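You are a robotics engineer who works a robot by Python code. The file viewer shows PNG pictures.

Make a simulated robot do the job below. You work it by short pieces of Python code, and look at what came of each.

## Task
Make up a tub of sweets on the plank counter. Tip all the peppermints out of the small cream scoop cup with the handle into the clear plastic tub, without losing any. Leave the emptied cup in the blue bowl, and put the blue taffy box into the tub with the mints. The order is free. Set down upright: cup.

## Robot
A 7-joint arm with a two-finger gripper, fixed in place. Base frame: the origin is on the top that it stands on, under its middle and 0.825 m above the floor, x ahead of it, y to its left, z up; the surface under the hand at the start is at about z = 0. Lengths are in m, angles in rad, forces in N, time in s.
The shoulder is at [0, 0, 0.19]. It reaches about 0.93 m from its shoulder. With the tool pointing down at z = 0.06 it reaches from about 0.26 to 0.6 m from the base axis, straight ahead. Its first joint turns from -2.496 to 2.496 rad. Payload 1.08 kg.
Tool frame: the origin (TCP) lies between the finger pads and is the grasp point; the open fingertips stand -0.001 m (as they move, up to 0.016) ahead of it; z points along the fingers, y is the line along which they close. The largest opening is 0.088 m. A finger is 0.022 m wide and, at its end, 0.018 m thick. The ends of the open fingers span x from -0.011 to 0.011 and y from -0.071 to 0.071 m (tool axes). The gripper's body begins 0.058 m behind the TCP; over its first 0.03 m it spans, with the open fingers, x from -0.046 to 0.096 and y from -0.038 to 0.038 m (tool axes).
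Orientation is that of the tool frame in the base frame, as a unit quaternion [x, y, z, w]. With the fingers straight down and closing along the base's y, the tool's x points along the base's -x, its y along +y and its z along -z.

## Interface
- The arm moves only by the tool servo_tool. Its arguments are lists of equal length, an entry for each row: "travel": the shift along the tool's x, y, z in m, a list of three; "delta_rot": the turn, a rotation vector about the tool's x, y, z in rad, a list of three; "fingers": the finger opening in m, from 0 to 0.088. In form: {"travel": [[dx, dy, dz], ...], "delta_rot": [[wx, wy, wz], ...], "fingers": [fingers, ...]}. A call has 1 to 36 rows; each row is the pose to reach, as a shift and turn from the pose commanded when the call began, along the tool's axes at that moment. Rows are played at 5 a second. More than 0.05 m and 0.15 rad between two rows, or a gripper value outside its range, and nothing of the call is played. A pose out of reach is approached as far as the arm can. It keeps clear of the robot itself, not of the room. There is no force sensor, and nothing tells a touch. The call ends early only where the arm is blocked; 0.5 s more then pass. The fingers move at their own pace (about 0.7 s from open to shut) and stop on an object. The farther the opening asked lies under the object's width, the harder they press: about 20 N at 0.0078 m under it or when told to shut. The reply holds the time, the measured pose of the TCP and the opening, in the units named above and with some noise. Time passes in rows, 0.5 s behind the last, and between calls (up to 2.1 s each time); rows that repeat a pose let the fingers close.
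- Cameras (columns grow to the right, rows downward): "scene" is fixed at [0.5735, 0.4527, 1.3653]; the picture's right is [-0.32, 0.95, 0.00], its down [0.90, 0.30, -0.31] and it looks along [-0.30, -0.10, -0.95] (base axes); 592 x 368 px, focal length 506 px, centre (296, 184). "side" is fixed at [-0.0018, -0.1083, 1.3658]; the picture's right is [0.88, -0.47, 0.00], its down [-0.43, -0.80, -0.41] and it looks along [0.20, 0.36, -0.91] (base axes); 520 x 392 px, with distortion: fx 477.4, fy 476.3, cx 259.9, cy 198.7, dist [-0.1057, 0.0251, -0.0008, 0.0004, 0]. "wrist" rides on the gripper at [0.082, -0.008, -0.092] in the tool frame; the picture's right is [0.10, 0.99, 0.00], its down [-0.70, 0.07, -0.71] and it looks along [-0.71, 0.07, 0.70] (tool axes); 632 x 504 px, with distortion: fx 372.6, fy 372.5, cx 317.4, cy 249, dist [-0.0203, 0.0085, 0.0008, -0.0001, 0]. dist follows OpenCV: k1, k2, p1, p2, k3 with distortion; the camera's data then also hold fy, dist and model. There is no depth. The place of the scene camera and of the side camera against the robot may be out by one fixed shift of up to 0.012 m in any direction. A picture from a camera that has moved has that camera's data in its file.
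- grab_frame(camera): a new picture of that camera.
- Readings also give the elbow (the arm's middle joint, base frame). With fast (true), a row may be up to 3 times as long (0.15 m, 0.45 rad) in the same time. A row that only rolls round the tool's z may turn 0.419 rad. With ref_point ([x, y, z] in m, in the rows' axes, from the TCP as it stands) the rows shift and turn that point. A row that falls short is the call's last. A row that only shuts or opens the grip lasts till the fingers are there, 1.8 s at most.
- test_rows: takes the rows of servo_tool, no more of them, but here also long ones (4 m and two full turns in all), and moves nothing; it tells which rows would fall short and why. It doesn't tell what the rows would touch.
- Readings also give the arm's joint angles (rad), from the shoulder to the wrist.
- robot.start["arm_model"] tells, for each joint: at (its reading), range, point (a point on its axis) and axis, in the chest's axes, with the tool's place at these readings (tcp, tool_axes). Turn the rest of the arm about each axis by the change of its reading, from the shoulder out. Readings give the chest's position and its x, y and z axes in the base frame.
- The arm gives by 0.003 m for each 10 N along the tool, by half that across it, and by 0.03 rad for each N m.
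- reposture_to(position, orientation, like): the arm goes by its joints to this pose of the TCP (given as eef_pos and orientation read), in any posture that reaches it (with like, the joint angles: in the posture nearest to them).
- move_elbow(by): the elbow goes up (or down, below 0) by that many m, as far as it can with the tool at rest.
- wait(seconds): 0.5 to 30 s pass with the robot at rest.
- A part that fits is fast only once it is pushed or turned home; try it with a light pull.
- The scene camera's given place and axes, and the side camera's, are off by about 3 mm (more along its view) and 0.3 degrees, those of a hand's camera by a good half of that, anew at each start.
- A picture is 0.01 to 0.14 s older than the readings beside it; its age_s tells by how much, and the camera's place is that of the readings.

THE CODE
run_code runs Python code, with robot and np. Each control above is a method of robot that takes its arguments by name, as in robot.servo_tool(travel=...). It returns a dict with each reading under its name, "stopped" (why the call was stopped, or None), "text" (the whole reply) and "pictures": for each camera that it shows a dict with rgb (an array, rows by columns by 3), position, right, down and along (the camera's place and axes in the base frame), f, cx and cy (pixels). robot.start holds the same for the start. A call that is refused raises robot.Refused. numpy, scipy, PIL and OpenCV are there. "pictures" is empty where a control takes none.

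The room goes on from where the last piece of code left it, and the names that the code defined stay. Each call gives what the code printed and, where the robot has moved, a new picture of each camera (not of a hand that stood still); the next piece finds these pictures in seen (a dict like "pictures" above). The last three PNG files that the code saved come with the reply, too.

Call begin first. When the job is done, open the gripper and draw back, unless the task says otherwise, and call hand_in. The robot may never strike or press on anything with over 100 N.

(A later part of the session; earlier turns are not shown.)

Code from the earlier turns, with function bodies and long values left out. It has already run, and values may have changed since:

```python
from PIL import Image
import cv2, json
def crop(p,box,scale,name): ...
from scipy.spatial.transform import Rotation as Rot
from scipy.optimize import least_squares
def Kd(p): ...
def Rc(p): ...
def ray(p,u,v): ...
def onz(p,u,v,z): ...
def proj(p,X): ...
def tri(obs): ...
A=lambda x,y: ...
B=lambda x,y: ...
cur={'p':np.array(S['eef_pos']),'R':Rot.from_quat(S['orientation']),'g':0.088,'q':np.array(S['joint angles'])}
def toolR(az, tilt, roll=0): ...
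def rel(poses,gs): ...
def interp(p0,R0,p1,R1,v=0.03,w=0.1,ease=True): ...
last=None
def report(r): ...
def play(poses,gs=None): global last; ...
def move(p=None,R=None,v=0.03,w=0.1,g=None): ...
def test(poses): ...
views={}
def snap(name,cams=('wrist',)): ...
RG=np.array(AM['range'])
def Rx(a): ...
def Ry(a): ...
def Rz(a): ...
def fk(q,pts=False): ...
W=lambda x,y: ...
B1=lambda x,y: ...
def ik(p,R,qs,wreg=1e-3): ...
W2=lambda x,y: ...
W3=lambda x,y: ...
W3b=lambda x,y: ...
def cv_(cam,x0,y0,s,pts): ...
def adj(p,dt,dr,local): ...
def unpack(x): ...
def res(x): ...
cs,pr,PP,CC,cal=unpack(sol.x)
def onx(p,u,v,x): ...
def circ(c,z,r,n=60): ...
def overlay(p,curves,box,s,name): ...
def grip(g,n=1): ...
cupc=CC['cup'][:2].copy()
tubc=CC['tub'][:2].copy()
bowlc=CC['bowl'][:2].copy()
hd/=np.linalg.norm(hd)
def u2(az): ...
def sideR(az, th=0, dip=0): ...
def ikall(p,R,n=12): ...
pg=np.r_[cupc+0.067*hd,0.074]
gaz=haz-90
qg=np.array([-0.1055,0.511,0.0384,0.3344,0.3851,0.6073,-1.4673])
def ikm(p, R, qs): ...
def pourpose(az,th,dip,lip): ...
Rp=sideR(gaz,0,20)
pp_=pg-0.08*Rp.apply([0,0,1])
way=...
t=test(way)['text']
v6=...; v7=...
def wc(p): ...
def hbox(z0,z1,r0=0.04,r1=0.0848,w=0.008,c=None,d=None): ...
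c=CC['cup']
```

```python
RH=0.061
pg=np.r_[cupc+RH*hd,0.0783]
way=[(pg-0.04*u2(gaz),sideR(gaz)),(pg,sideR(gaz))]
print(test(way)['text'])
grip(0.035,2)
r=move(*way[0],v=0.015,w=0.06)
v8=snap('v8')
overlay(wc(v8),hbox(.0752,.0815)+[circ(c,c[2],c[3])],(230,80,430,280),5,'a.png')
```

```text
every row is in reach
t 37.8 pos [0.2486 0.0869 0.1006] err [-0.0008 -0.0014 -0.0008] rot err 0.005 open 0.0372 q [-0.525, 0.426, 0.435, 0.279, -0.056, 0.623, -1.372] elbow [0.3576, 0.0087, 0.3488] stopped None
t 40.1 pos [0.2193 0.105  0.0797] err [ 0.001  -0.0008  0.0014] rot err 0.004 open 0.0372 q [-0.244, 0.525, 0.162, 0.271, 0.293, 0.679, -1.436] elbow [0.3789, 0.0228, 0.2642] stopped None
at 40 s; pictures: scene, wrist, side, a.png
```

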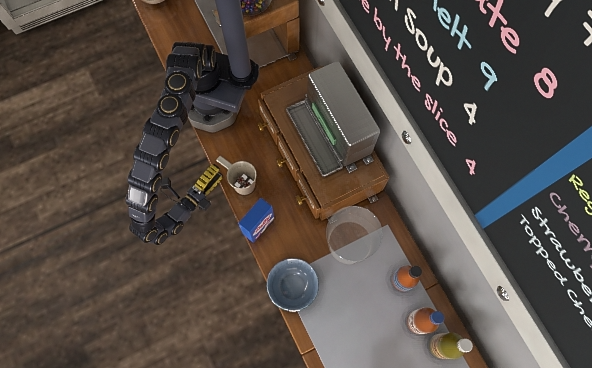

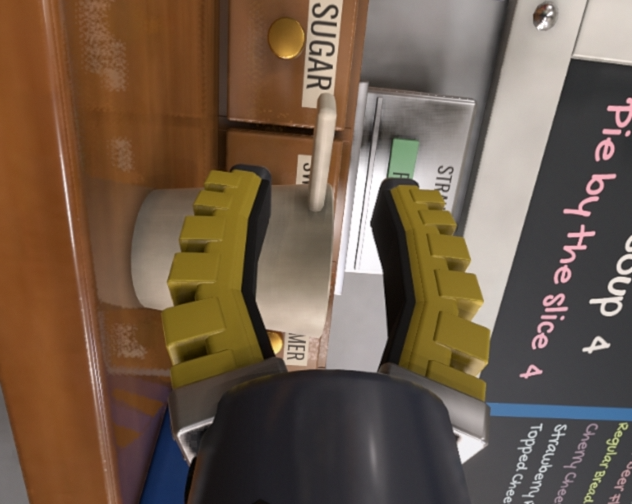

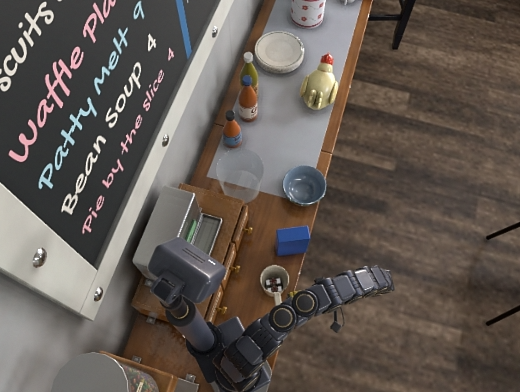

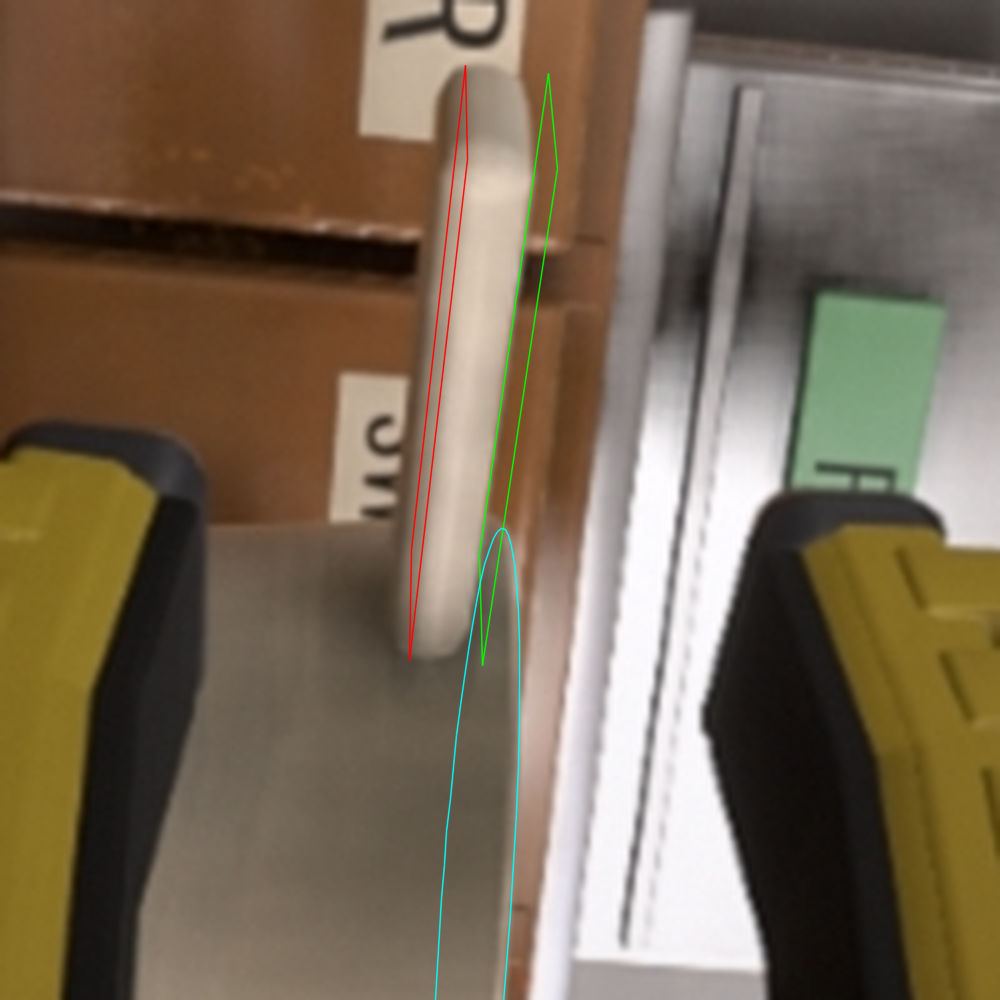

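```python
HZ=0.0768
pg=np.r_[cupc+RH*hd,HZ]
def cup_pts():
    o=[]
    for f in np.linspace(0,1,10):
        a=np.linspace(0,2*np.pi,36,endpoint=False);rr=0.03+0.01*f
        o.append(np.c_[-RH+rr*np.cos(a),np.full(36,-HZ+0.085*f),rr*np.sin(a)])
    return np.vstack(o)
CP=cup_pts();RIM=CP[-36:]
def boxpts(x,y,z,n=5): return np.array([[a,b,c_] for a in np.linspace(*x,n) for b in np.linspace(*y,n) for c_ in np.linspace(*z,n)])
GP=np.vstack([boxpts((-.011,.011),(-.038,.038),(-.06,.01)),boxpts((-.046,.046),(-.04,.04),(-.175,-.058)),boxpts((.04,.105),(-.03,.02),(-.12,-.07))])
ca=np.radians(45.4);ES=np.array([np.cos(ca),np.sin(ca)]);ET=np.array([-np.sin(ca),np.cos(ca)])
def dbox(X,lo,hi):
    d=np.maximum(np.maximum(lo-X,X-hi),0);return np.linalg.norm(d,axis=1)
def dcyl(X,c,r,h): return np.hypot(np.maximum(np.linalg.norm(X[:,:2]-c,axis=1)-r,0),np.maximum(X[:,2]-h,0))
boxc=np.mean([PP[k] for k in('bNL','bFL','bFR','bNR')],0);bd=(PP['bNR']+PP['bFR']-PP['bNL']-PP['bFL'])[:2];bl=np.linalg.norm(bd)/2;bd/=2*bl;baz=np.degrees(np.arctan2(bd[1],bd[0]))
def clear(X):
    st=np.c_[X[:,:2]@ES,X[:,:2]@ET,X[:,2]]
    rr=np.linalg.norm(X[:,:2]-tubc,axis=1);zz=np.clip(X[:,2],0,.121)
    Xb=np.c_[(X[:,:2]-boxc[:2])@bd,(X[:,:2]-boxc[:2])@np.array([-bd[1],bd[0]]),X[:,2]]
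    return dict(cab=dbox(st,np.array([0.08,.092,0]),np.array([.455,.34,.13])).min(),straw=dbox(st,np.array([0.17,.215,0]),np.array([.385,.34,.27])).min(),
      wall=(0.335-st[:,1]).min(),bottle=dcyl(X,np.array([.317,.67]),.032,.17).min(),bottle2=dcyl(X,np.array([.44,.67]),.035,.22).min(),
      tub=np.hypot(rr-(0.059+0.0123*zz/.121),X[:,2]-zz).min(),bowl=dcyl(X,bowlc,.067,.057).min(),box=dbox(Xb,np.array([-.044,-.02,0]),np.array([.044,.02,.123])).min())
def fmt(d): return ' '.join('%s %.0f'%(k,v*1000) for k,v in sorted(d.items(),key=lambda a:a[1])[:3])
PAZ,PDIP=120,12
def pour(th,lz,off):
    R=sideR(PAZ,th,PDIP);X=R.apply(RIM)
    lip=X[np.argmin(X[:,2])] if 60<=th<=150 else R.apply([-RH-.04,.008,0])
    lip=R.apply([-RH-.04,.008,0])
    return np.r_[tubc,lz]+off*u2(PAZ-90)-lip,R
carry=[(pg+[0,0,0.03],sideR(gaz)),(pg+[0.01,0,0.17],sideR(gaz,0,12)),(np.array([0.22,0.26,0.27]),sideR(140,0,12)),(np.array([0.21,0.38,0.27]),sideR(125,20,12))]
pours=[pour(45,0.198,-0.02),pour(65,0.168,-0.02),pour(85,0.142,-0.02),pour(105,0.125,-0.02),pour(125,0.115,-0.022),pour(145,0.115,-0.03)]
q=cur['q'];prev=(pg,sideR(gaz))
for p,R in carry+pours:
    for pi,Ri in interp(*prev,p,R,0.05,0.2): q,e=ik(pi,Ri,q)
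    prev=(p,R);_,_,P=fk(q,True)
    print(np.round(p,3),round(e,4),np.round(q,2),'| cup',fmt(clear(p+R.apply(CP))),'| grip',fmt(clear(p+R.apply(GP))),'| arm',fmt(clear(P[3:-1])))
print(test([(pg,sideR(gaz))]+carry+pours)['text'])
```

```text
[0.181 0.119 0.107] 0.0 [-0.27  0.47  0.18  0.35  0.26  0.62 -1.44] | cup box 53 cab 71 straw 194 | grip box 103 cab 123 bowl 233 | arm box 149 cab 241 bowl 284
[0.191 0.119 0.247] 0.0 [-0.2   0.28  0.17  0.43  0.23  0.62 -1.21] | cup box 74 cab 110 straw 201 | grip box 139 cab 158 straw 247 | arm box 208 cab 283 straw 316
[0.22 0.26 0.27] 0.0 [-0.39  0.26  0.21  0.44  0.64  0.54 -0.98] | cup box 72 cab 76 tub 130 | grip box 113 cab 119 straw 174 | arm box 176 cab 242 bowl 296
[0.21 0.38 0.27] 0.0 [-0.62  0.25  0.22  0.47  1.05  0.42 -0.66] | cup cab 39 tub 54 box 93 | grip straw 89 cab 99 box 118 | arm box 171 cab 185 straw 210
[0.176 0.47  0.262] 0.0 [-0.88  0.26  0.22  0.46  1.36  0.37 -0.28] | cup cab 17 tub 29 straw 42 | grip straw 39 cab 85 tub 101 | arm straw 128 cab 156 tub 178
[0.198 0.488 0.254] 0.0 [-0.88  0.29  0.19  0.42  1.38  0.39  0.14] | cup cab 11 tub 29 straw 44 | grip straw 62 cab 79 tub 93 | arm straw 141 cab 148 tub 164
[0.225 0.506 0.24 ] 0.0 [-0.87  0.33  0.16  0.37  1.39  0.41  0.58] | cup cab 14 tub 22 straw 60 | grip cab 74 tub 84 straw 95 | arm cab 138 tub 145 straw 165
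[0.256 0.524 0.222] 0.0 [-0.85  0.38  0.13  0.31  1.41  0.43  1.03] | cup tub 21 cab 24 straw 71 | grip tub 62 cab 78 bottle 102 | arm tub 127 cab 135 box 172
[0.284 0.537 0.2  ] 0.0 [-0.82  0.43  0.11  0.25  1.43  0.44  1.48] | cup tub 26 cab 39 straw 85 | grip tub 33 bottle 78 cab 87 | arm tub 107 cab 137 box 163
[0.302 0.542 0.178] 0.0 [-0.79  0.48  0.09  0.2   1.44  0.45  1.89] | cup tub 28 cab 52 bottle 95 | grip tub 13 bottle 77 bowl 89 | arm tub 90 cab 139 bowl 146
every row is in reach
at 40 s; pictures: scene, wrist, side
```

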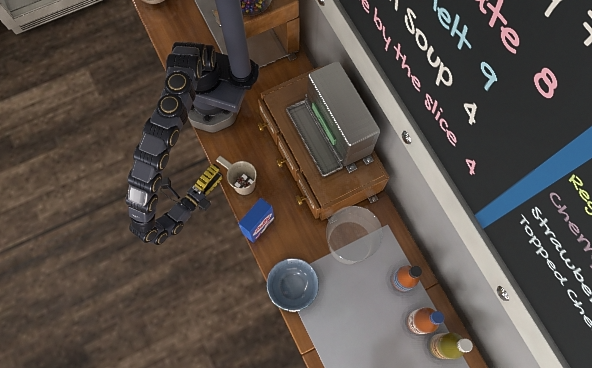

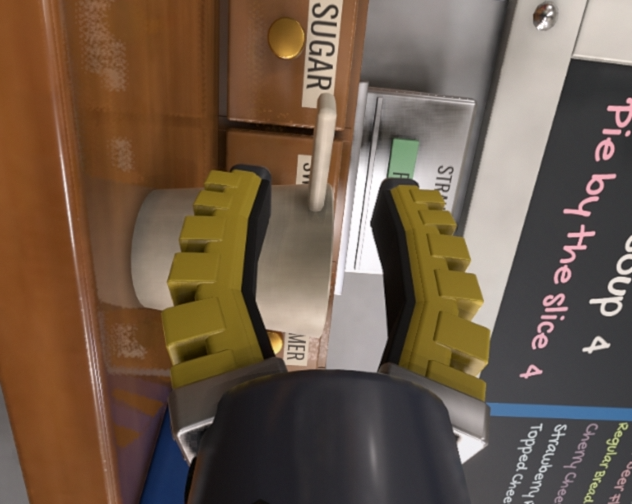

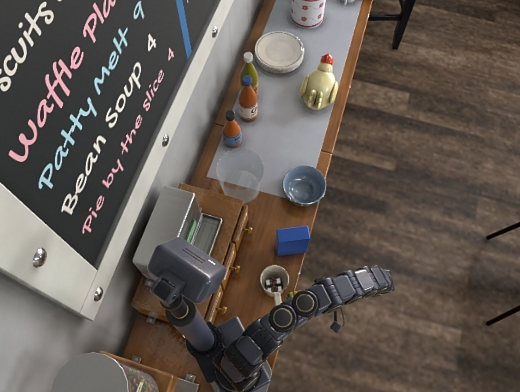

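```python
r=move(pg,sideR(gaz),v=0.012)
grip(0.016,2)
v9=snap('v9')
overlay(wc(v9),hbox(.0733,.0803)+[circ(c,c[2],c[3])],(230,110,430,310),5,'a.png')
```

```text
t 41.6 pos [0.1795 0.1194 0.0758] err [-0.0012  0.0001 -0.001 ] rot err 0.004 open 0.0372 q [-0.26, 0.51, 0.154, 0.328, 0.305, 0.618, -1.468] elbow [0.371, 0.0303, 0.2699] stopped None
t 42.8 pos [0.1796 0.1192 0.0758] err [-0.0011 -0.0001 -0.001 ] rot err 0.004 open 0.0179 q [-0.258, 0.51, 0.154, 0.328, 0.305, 0.618, -1.468] elbow [0.371, 0.0303, 0.2699] stopped None
at 43 s; pictures: scene, wrist, side, a.png
```

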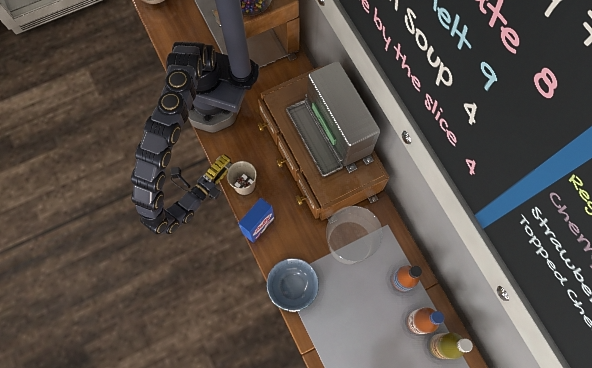

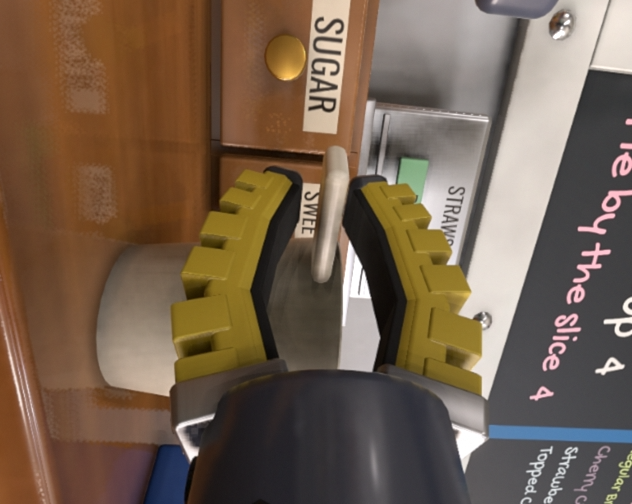

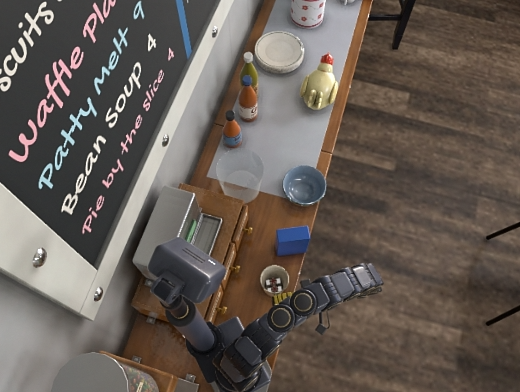

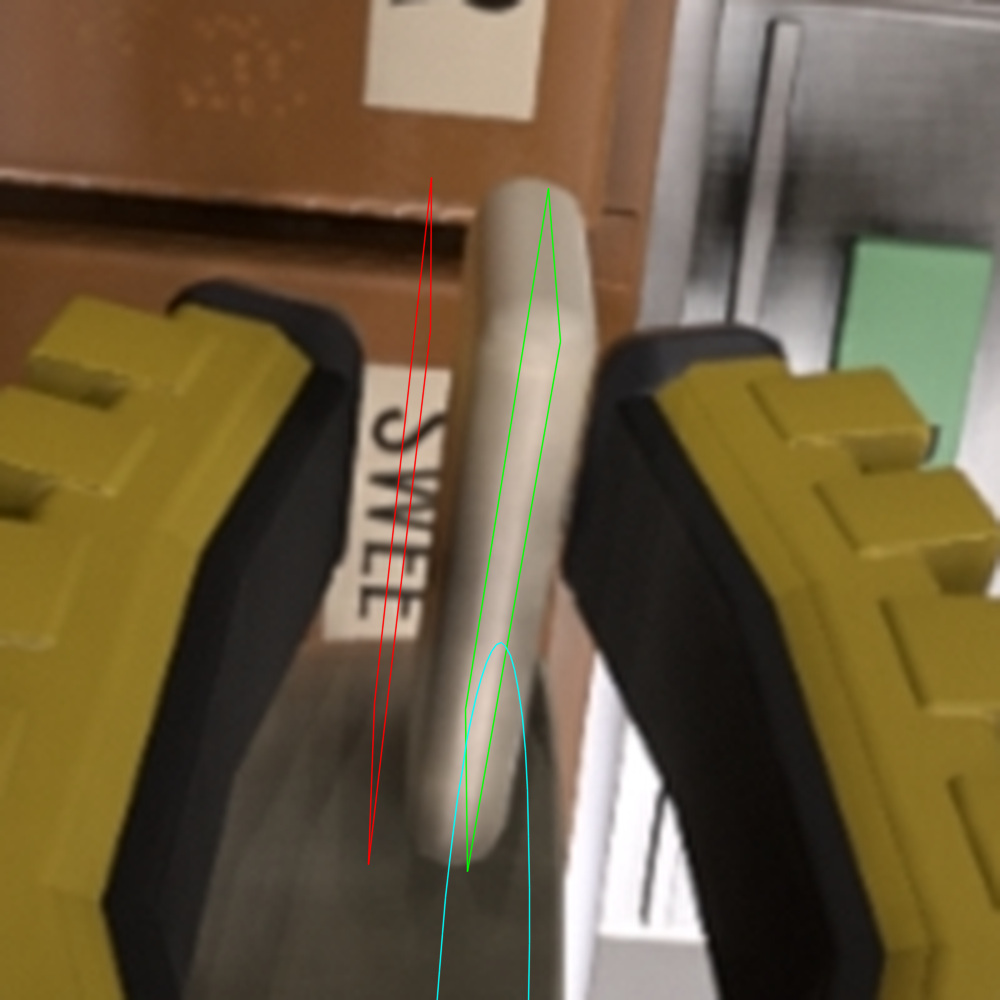

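```python
r=move(pg+[0,0,0.0025],sideR(gaz),v=0.012)
v10=snap('v10')
crop(v10,(230,110,430,310),5,'a.png')
```

```text
t 43.3 pos [0.1809 0.12   0.0801] err [0.0002 0.0007 0.0008] rot err 0.003 open 0.0179 q [-0.257, 0.506, 0.155, 0.332, 0.302, 0.616, -1.466] elbow [0.3705, 0.0284, 0.2686] stopped None
at 43 s; pictures: scene, wrist, side, a.png
```

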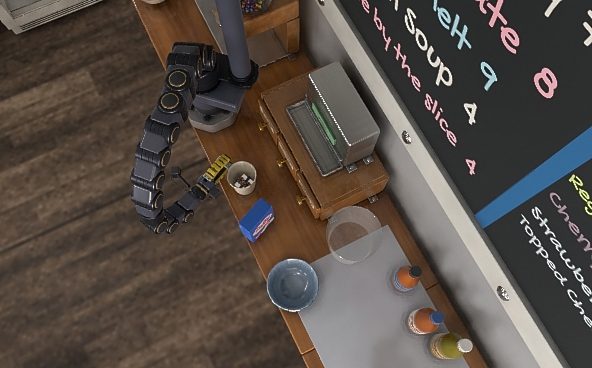

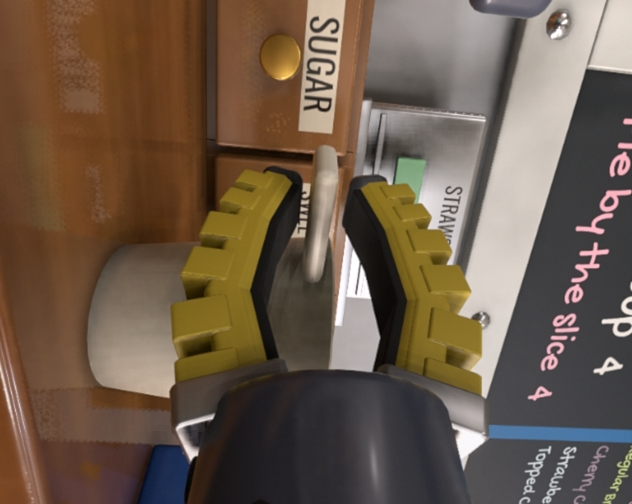

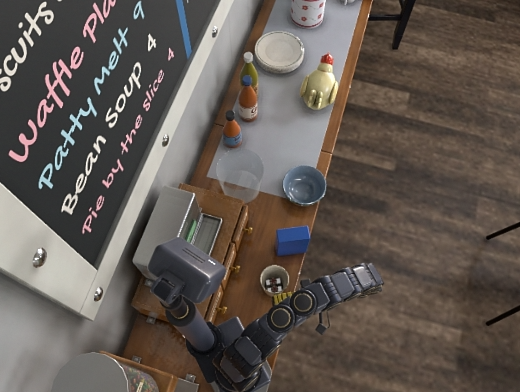

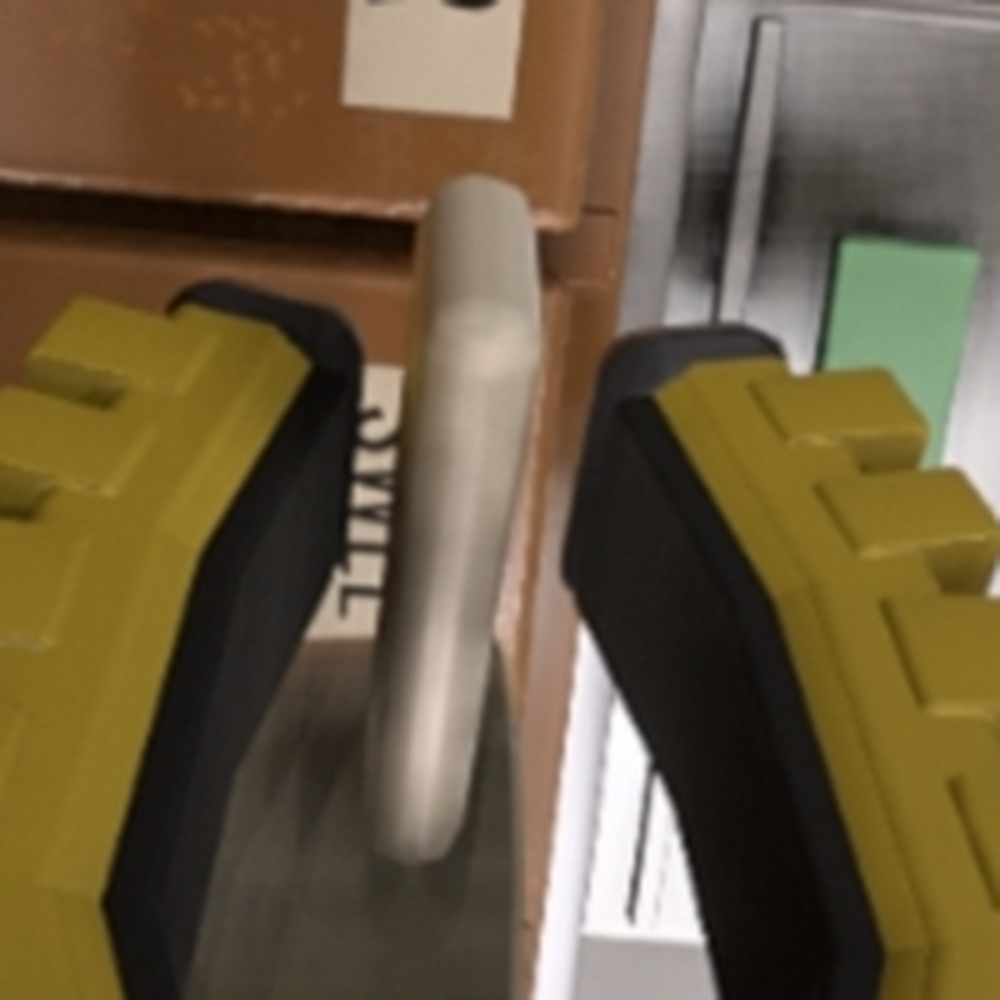

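```python
pg=cur['p'].copy()
play([(cur['p'],cur['R'])]*4,[0.011,0.007,0.003,0.0]); grip(0.0,2)
v11=snap('v11')
r=move(pg+[0,0,0.015],v=0.005)
v12=snap('v12')
Image.fromarray(np.hstack([v11['rgb'][100:420,60:480],v12['rgb'][100:420,60:480]])).resize((1680,640),Image.LANCZOS).save('a.png')
```

```text
t 49.7 pos [0.1809 0.1199 0.0799] err [0.0002 0.0006 0.0006] rot err 0.005 open 0.0041 q [-0.257, 0.506, 0.155, 0.332, 0.302, 0.616, -1.466] elbow [0.3705, 0.0284, 0.2686] stopped None
t 50.2 pos [0.1809 0.1199 0.0799] err [0.0002 0.0006 0.0006] rot err 0.005 open 0.0041 q [-0.257, 0.506, 0.155, 0.332, 0.302, 0.616, -1.466] elbow [0.3705, 0.0284, 0.2686] stopped None
t 51.7 pos [0.1804 0.1186 0.0944] err [-0.0003 -0.0007  0.0001] rot err 0.004 open 0.0045 q [-0.25, 0.489, 0.155, 0.344, 0.291, 0.616, -1.45] elbow [0.3724, 0.029, 0.2821] stopped None
at 52 s; pictures: scene, wrist, side, a.png
```

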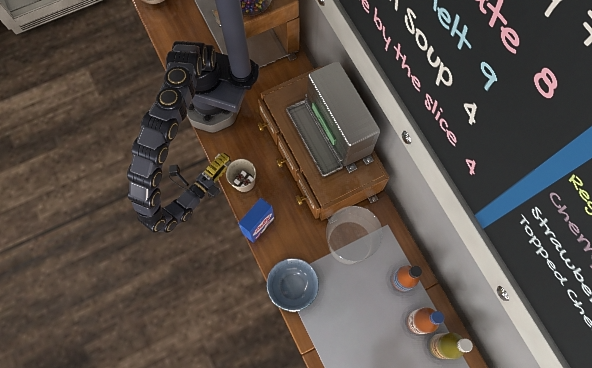

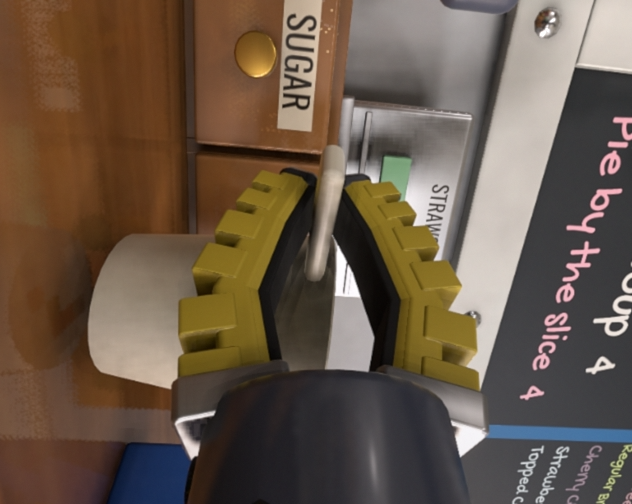

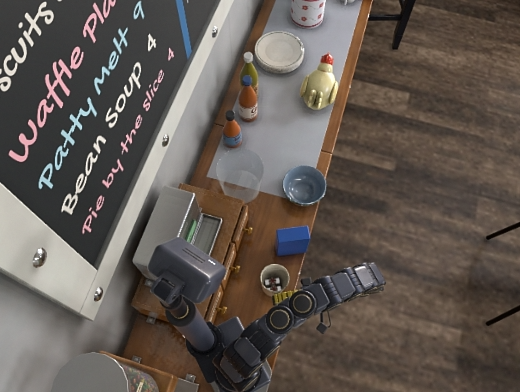

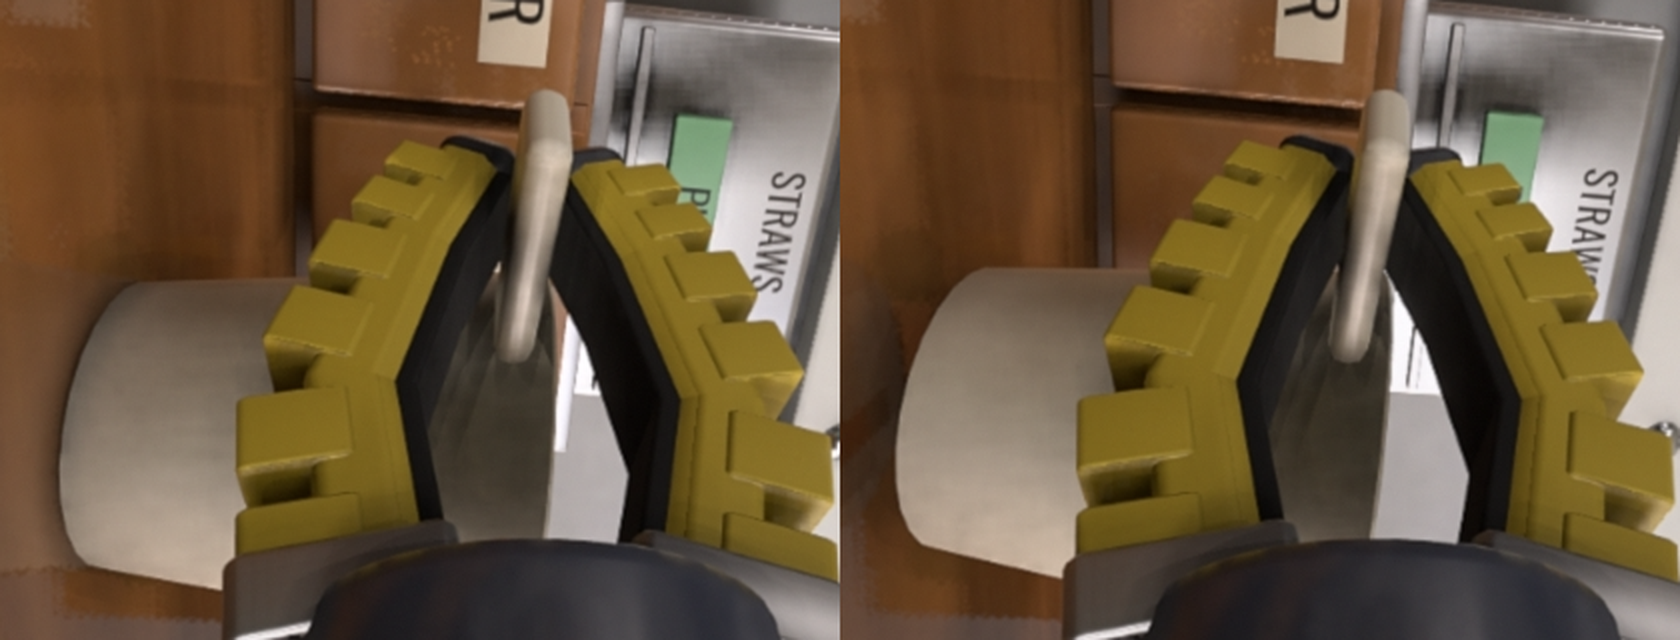

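```python
r=robot.wait(seconds=5);report(r)
v13=snap('v13')
def blend(a,b,name,box=(60,100,480,420),s=2):
    ga=cv2.cvtColor(a['rgb'],cv2.COLOR_RGB2GRAY);gb=cv2.cvtColor(b['rgb'],cv2.COLOR_RGB2GRAY)
    crop({'rgb':np.dstack([ga,gb,gb])},box,s,name)
blend(v12,v13,'a.png',s=3)
```

```text
t 56.7 pos [0.1803 0.1185 0.0944] err [-0.0004 -0.0008  0.0001] rot err 0.004 open 0.0045 q [-0.25, 0.489, 0.155, 0.344, 0.291, 0.616, -1.45] elbow [0.3724, 0.029, 0.2821] stopped None
at 57 s; pictures: scene, wrist, side, a.png
```

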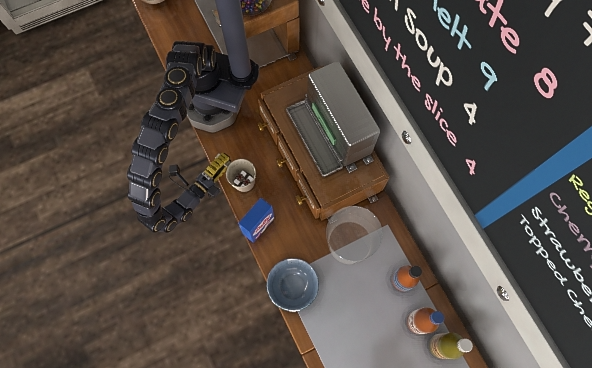

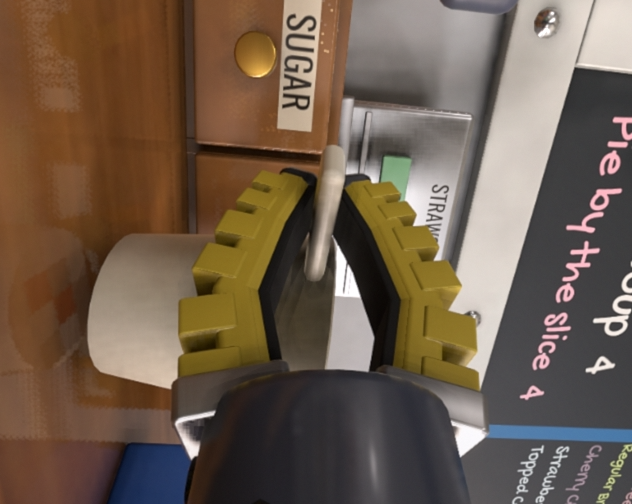

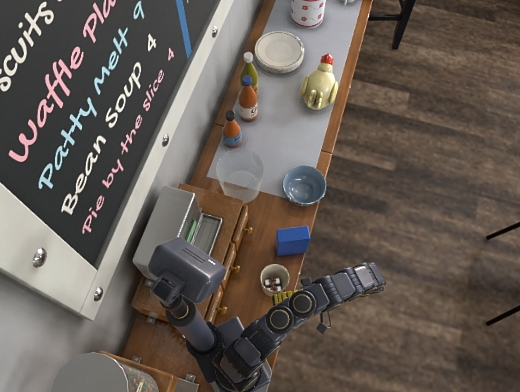

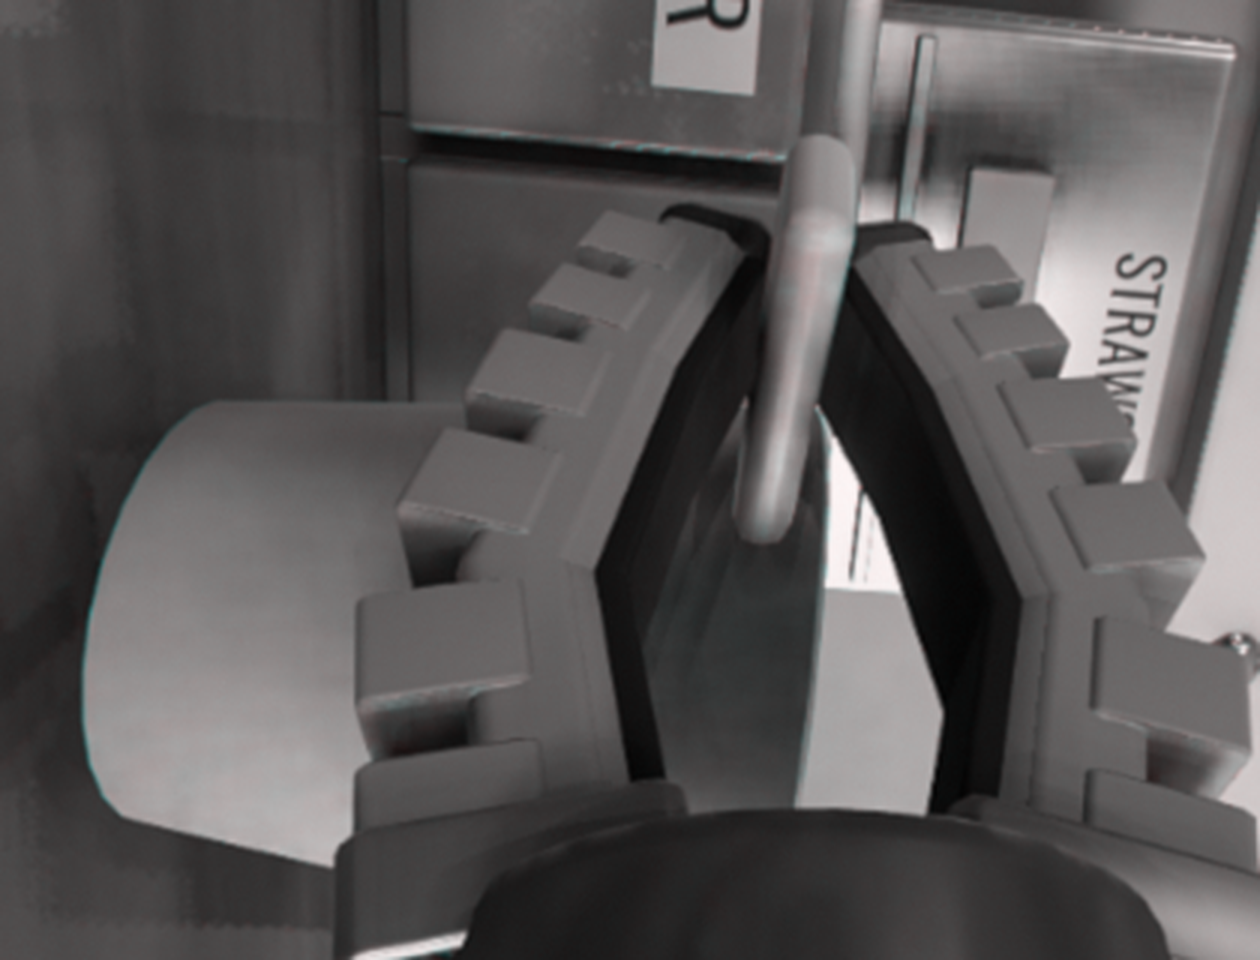

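```python
r=move(pg+[0.0,0.005,0.17],sideR(gaz,0,8),v=0.02,w=0.06)
r=move([0.21,0.26,0.275],sideR(140,0,10),v=0.02,w=0.06)
v14=snap('v14',('wrist','scene','side'))
blend(v12,v14,'a.png',s=2)
```

```text
t 59.5 pos [0.1787 0.1246 0.2489] err [-0.002   0.0003 -0.0004] rot err 0.005 open 0.0045 q [-0.183, 0.284, 0.147, 0.438, 0.279, 0.625, -1.248] elbow [0.3259, 0.005, 0.4545] stopped None
t 62.1 pos [0.2104 0.259  0.2763] err [ 0.0004 -0.001   0.0013] rot err 0.004 open 0.0045 q [-0.401, 0.253, 0.241, 0.45, 0.618, 0.529, -0.981] elbow [0.3105, 0.0398, 0.4725] stopped None
at 62 s; pictures: scene, wrist, side, a.png
```

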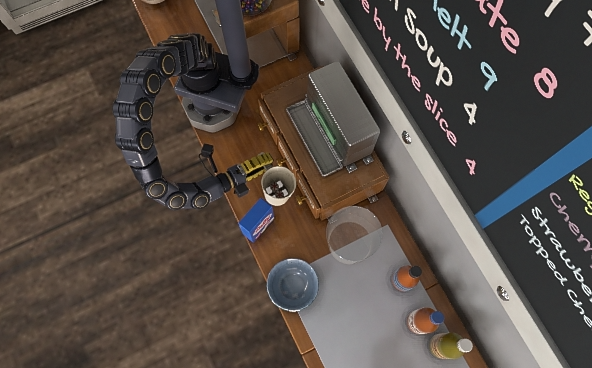

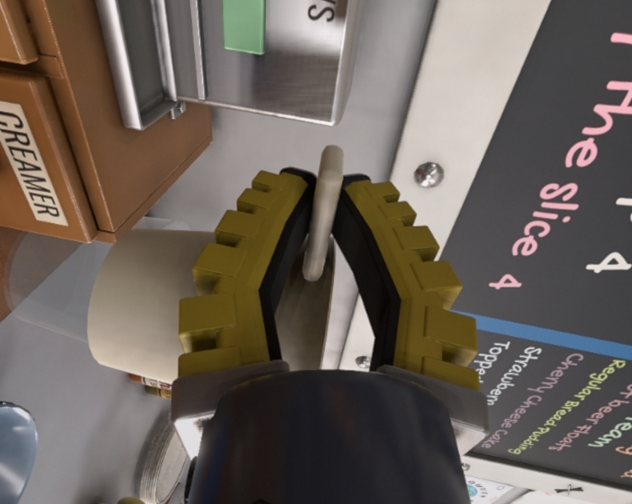

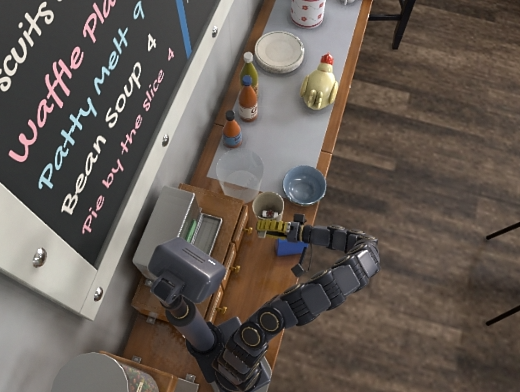

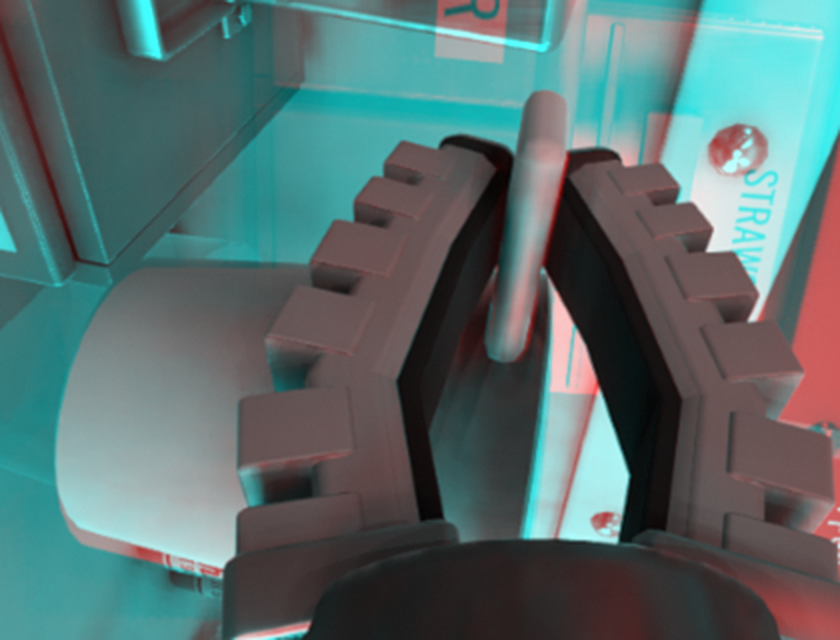

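```python
r=move([0.21,0.38,0.28],sideR(125,18,12),v=0.02,w=0.06)
r=move(*pour(45,0.208,-0.015),v=0.02,w=0.06)
v15=snap('v15',('wrist','scene','side'))
def held(r=None):
    r=r or last;p=np.array(r['eef_pos']);R=Rot.from_quat(r['orientation'])
    cl=lambda X:np.vstack([X,X[:1]])
    return [cl(p+R.apply(CP[-36:])),cl(p+R.apply(CP[:36]))]
def fixed(p,k):
    q=dict(cs[k]);q['rgb']=p['rgb'];return q
def show2(tag,curves,name='a.png',b1=(270,160,410,290),b2=(190,110,330,240),s=6):
    overlay(fixed(views[tag+'_scene'],'sc'),curves,b1,s,'/tmp/x.png');overlay(fixed(views[tag+'_side'],'sd'),curves,b2,s,'/tmp/y.png')
    Image.fromarray(np.hstack([np.array(Image.open('/tmp/x.png')),np.array(Image.open('/tmp/y.png'))])).save(name)
TR=circ(tubc,.121,.0713)
show2('v15',held()+[TR])
```

```text
t 65.1 pos [0.2099 0.3801 0.2807] err [-0.0001  0.0001  0.0007] rot err 0.005 open 0.0045 q [-0.654, 0.239, 0.267, 0.469, 0.974, 0.407, -0.641] elbow [0.2862, 0.1055, 0.4743] stopped None
t 68.0 pos [0.1807 0.4722 0.2719] err [ 0.     -0.0004 -0.0004] rot err 0.003 open 0.0045 q [-0.93, 0.257, 0.283, 0.45, 1.248, 0.349, -0.215] elbow [0.2576, 0.178, 0.4669] stopped None
at 68 s; pictures: scene, wrist, side, x.png, y.png, a.png
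```

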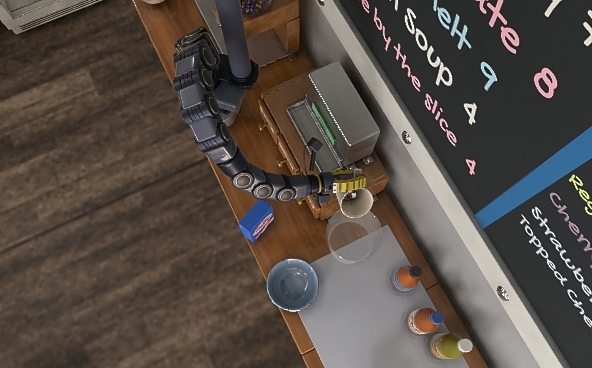

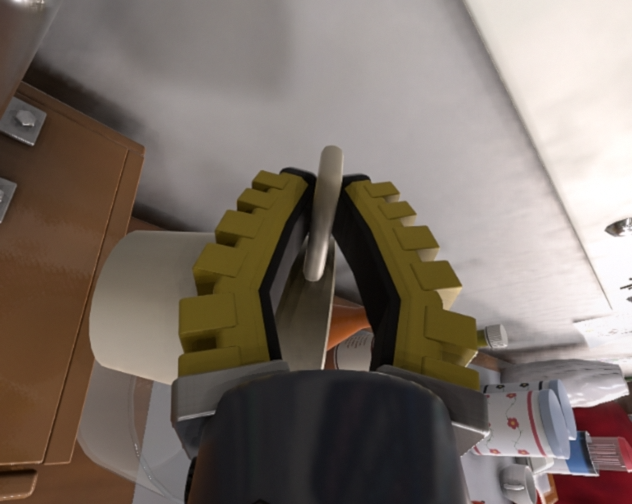

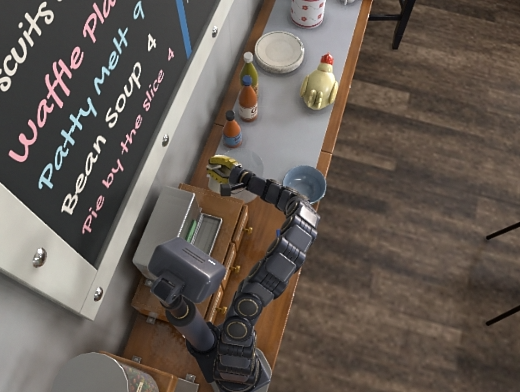

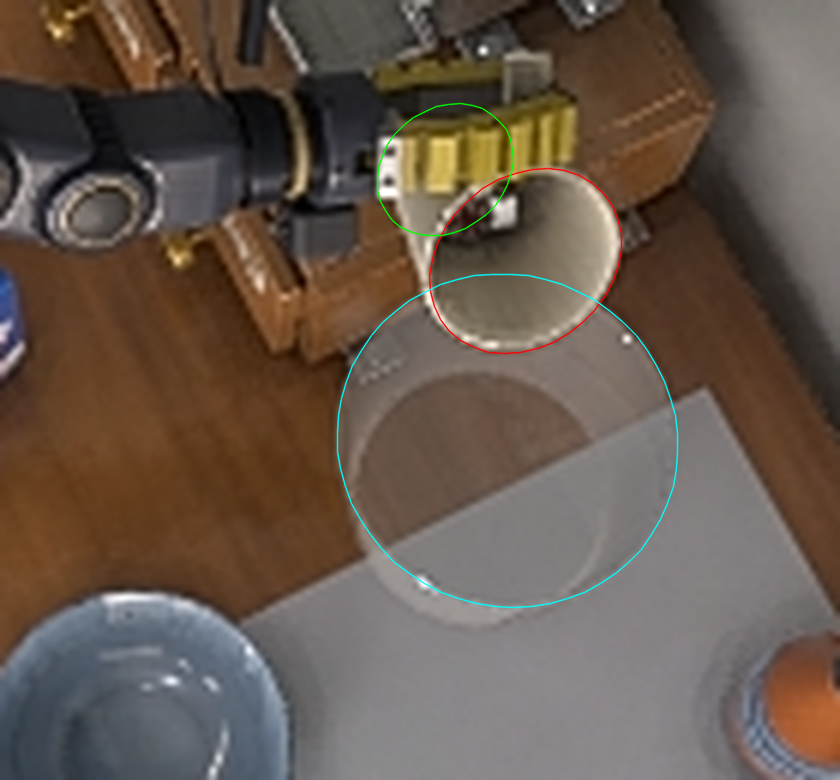

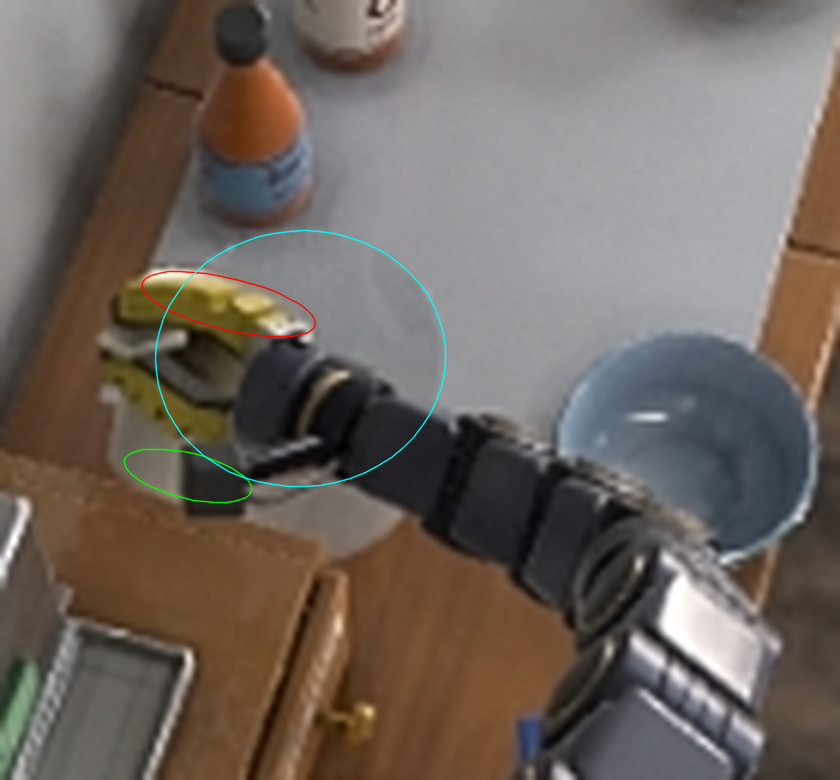

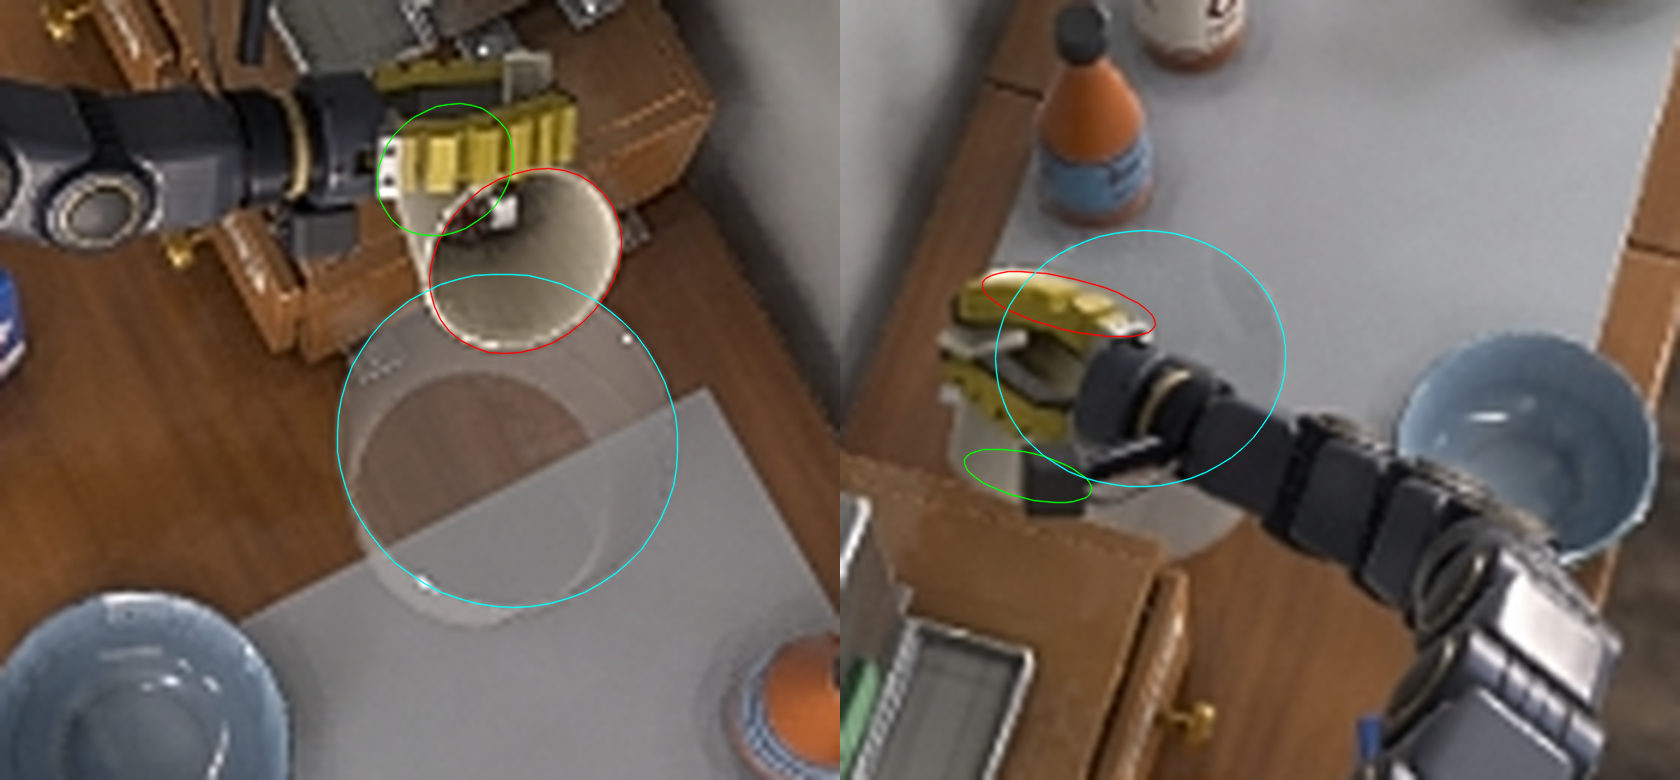

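```python
def pourpath(keys,step=3.0):
    keys=np.array(keys,float);n=int(np.ceil(abs(keys[-1,0]-keys[0,0])/step))
    ks=keys if keys[-1,0]>keys[0,0] else keys[::-1]
    return [pour(t,np.interp(t,ks[:,0],ks[:,1]),np.interp(t,ks[:,0],ks[:,2])) for t in np.linspace(keys[0,0],keys[-1,0],n+1)[1:]]
r=play(pourpath([(45,0.208,-0.015),(65,0.175,-0.015),(85,0.145,-0.018)]))
v16=snap('v16',('wrist','scene','side'))
import os
def show2(tag,curves,name='a.png',b1=(270,160,410,290),b2=(190,110,330,240),s=6):
    overlay(fixed(views[tag+'_scene'],'sc'),curves,b1,s,'/tmp/x.bmp');overlay(fixed(views[tag+'_side'],'sd'),curves,b2,s,'/tmp/y.bmp')
    Image.fromarray(np.hstack([np.array(Image.open('/tmp/x.bmp')),np.array(Image.open('/tmp/y.bmp'))])).save(name)
show2('v16',held()+[TR])
```

```text
t 71.3 pos [0.2264 0.5063 0.2434] err [-0.0004 -0.0011  0.0007] rot err 0.004 open 0.0041 q [-0.904, 0.33, 0.194, 0.368, 1.356, 0.403, 0.593] elbow [0.2735, 0.221, 0.4314] stopped None
at 71 s; pictures: scene, wrist, side, a.png
```

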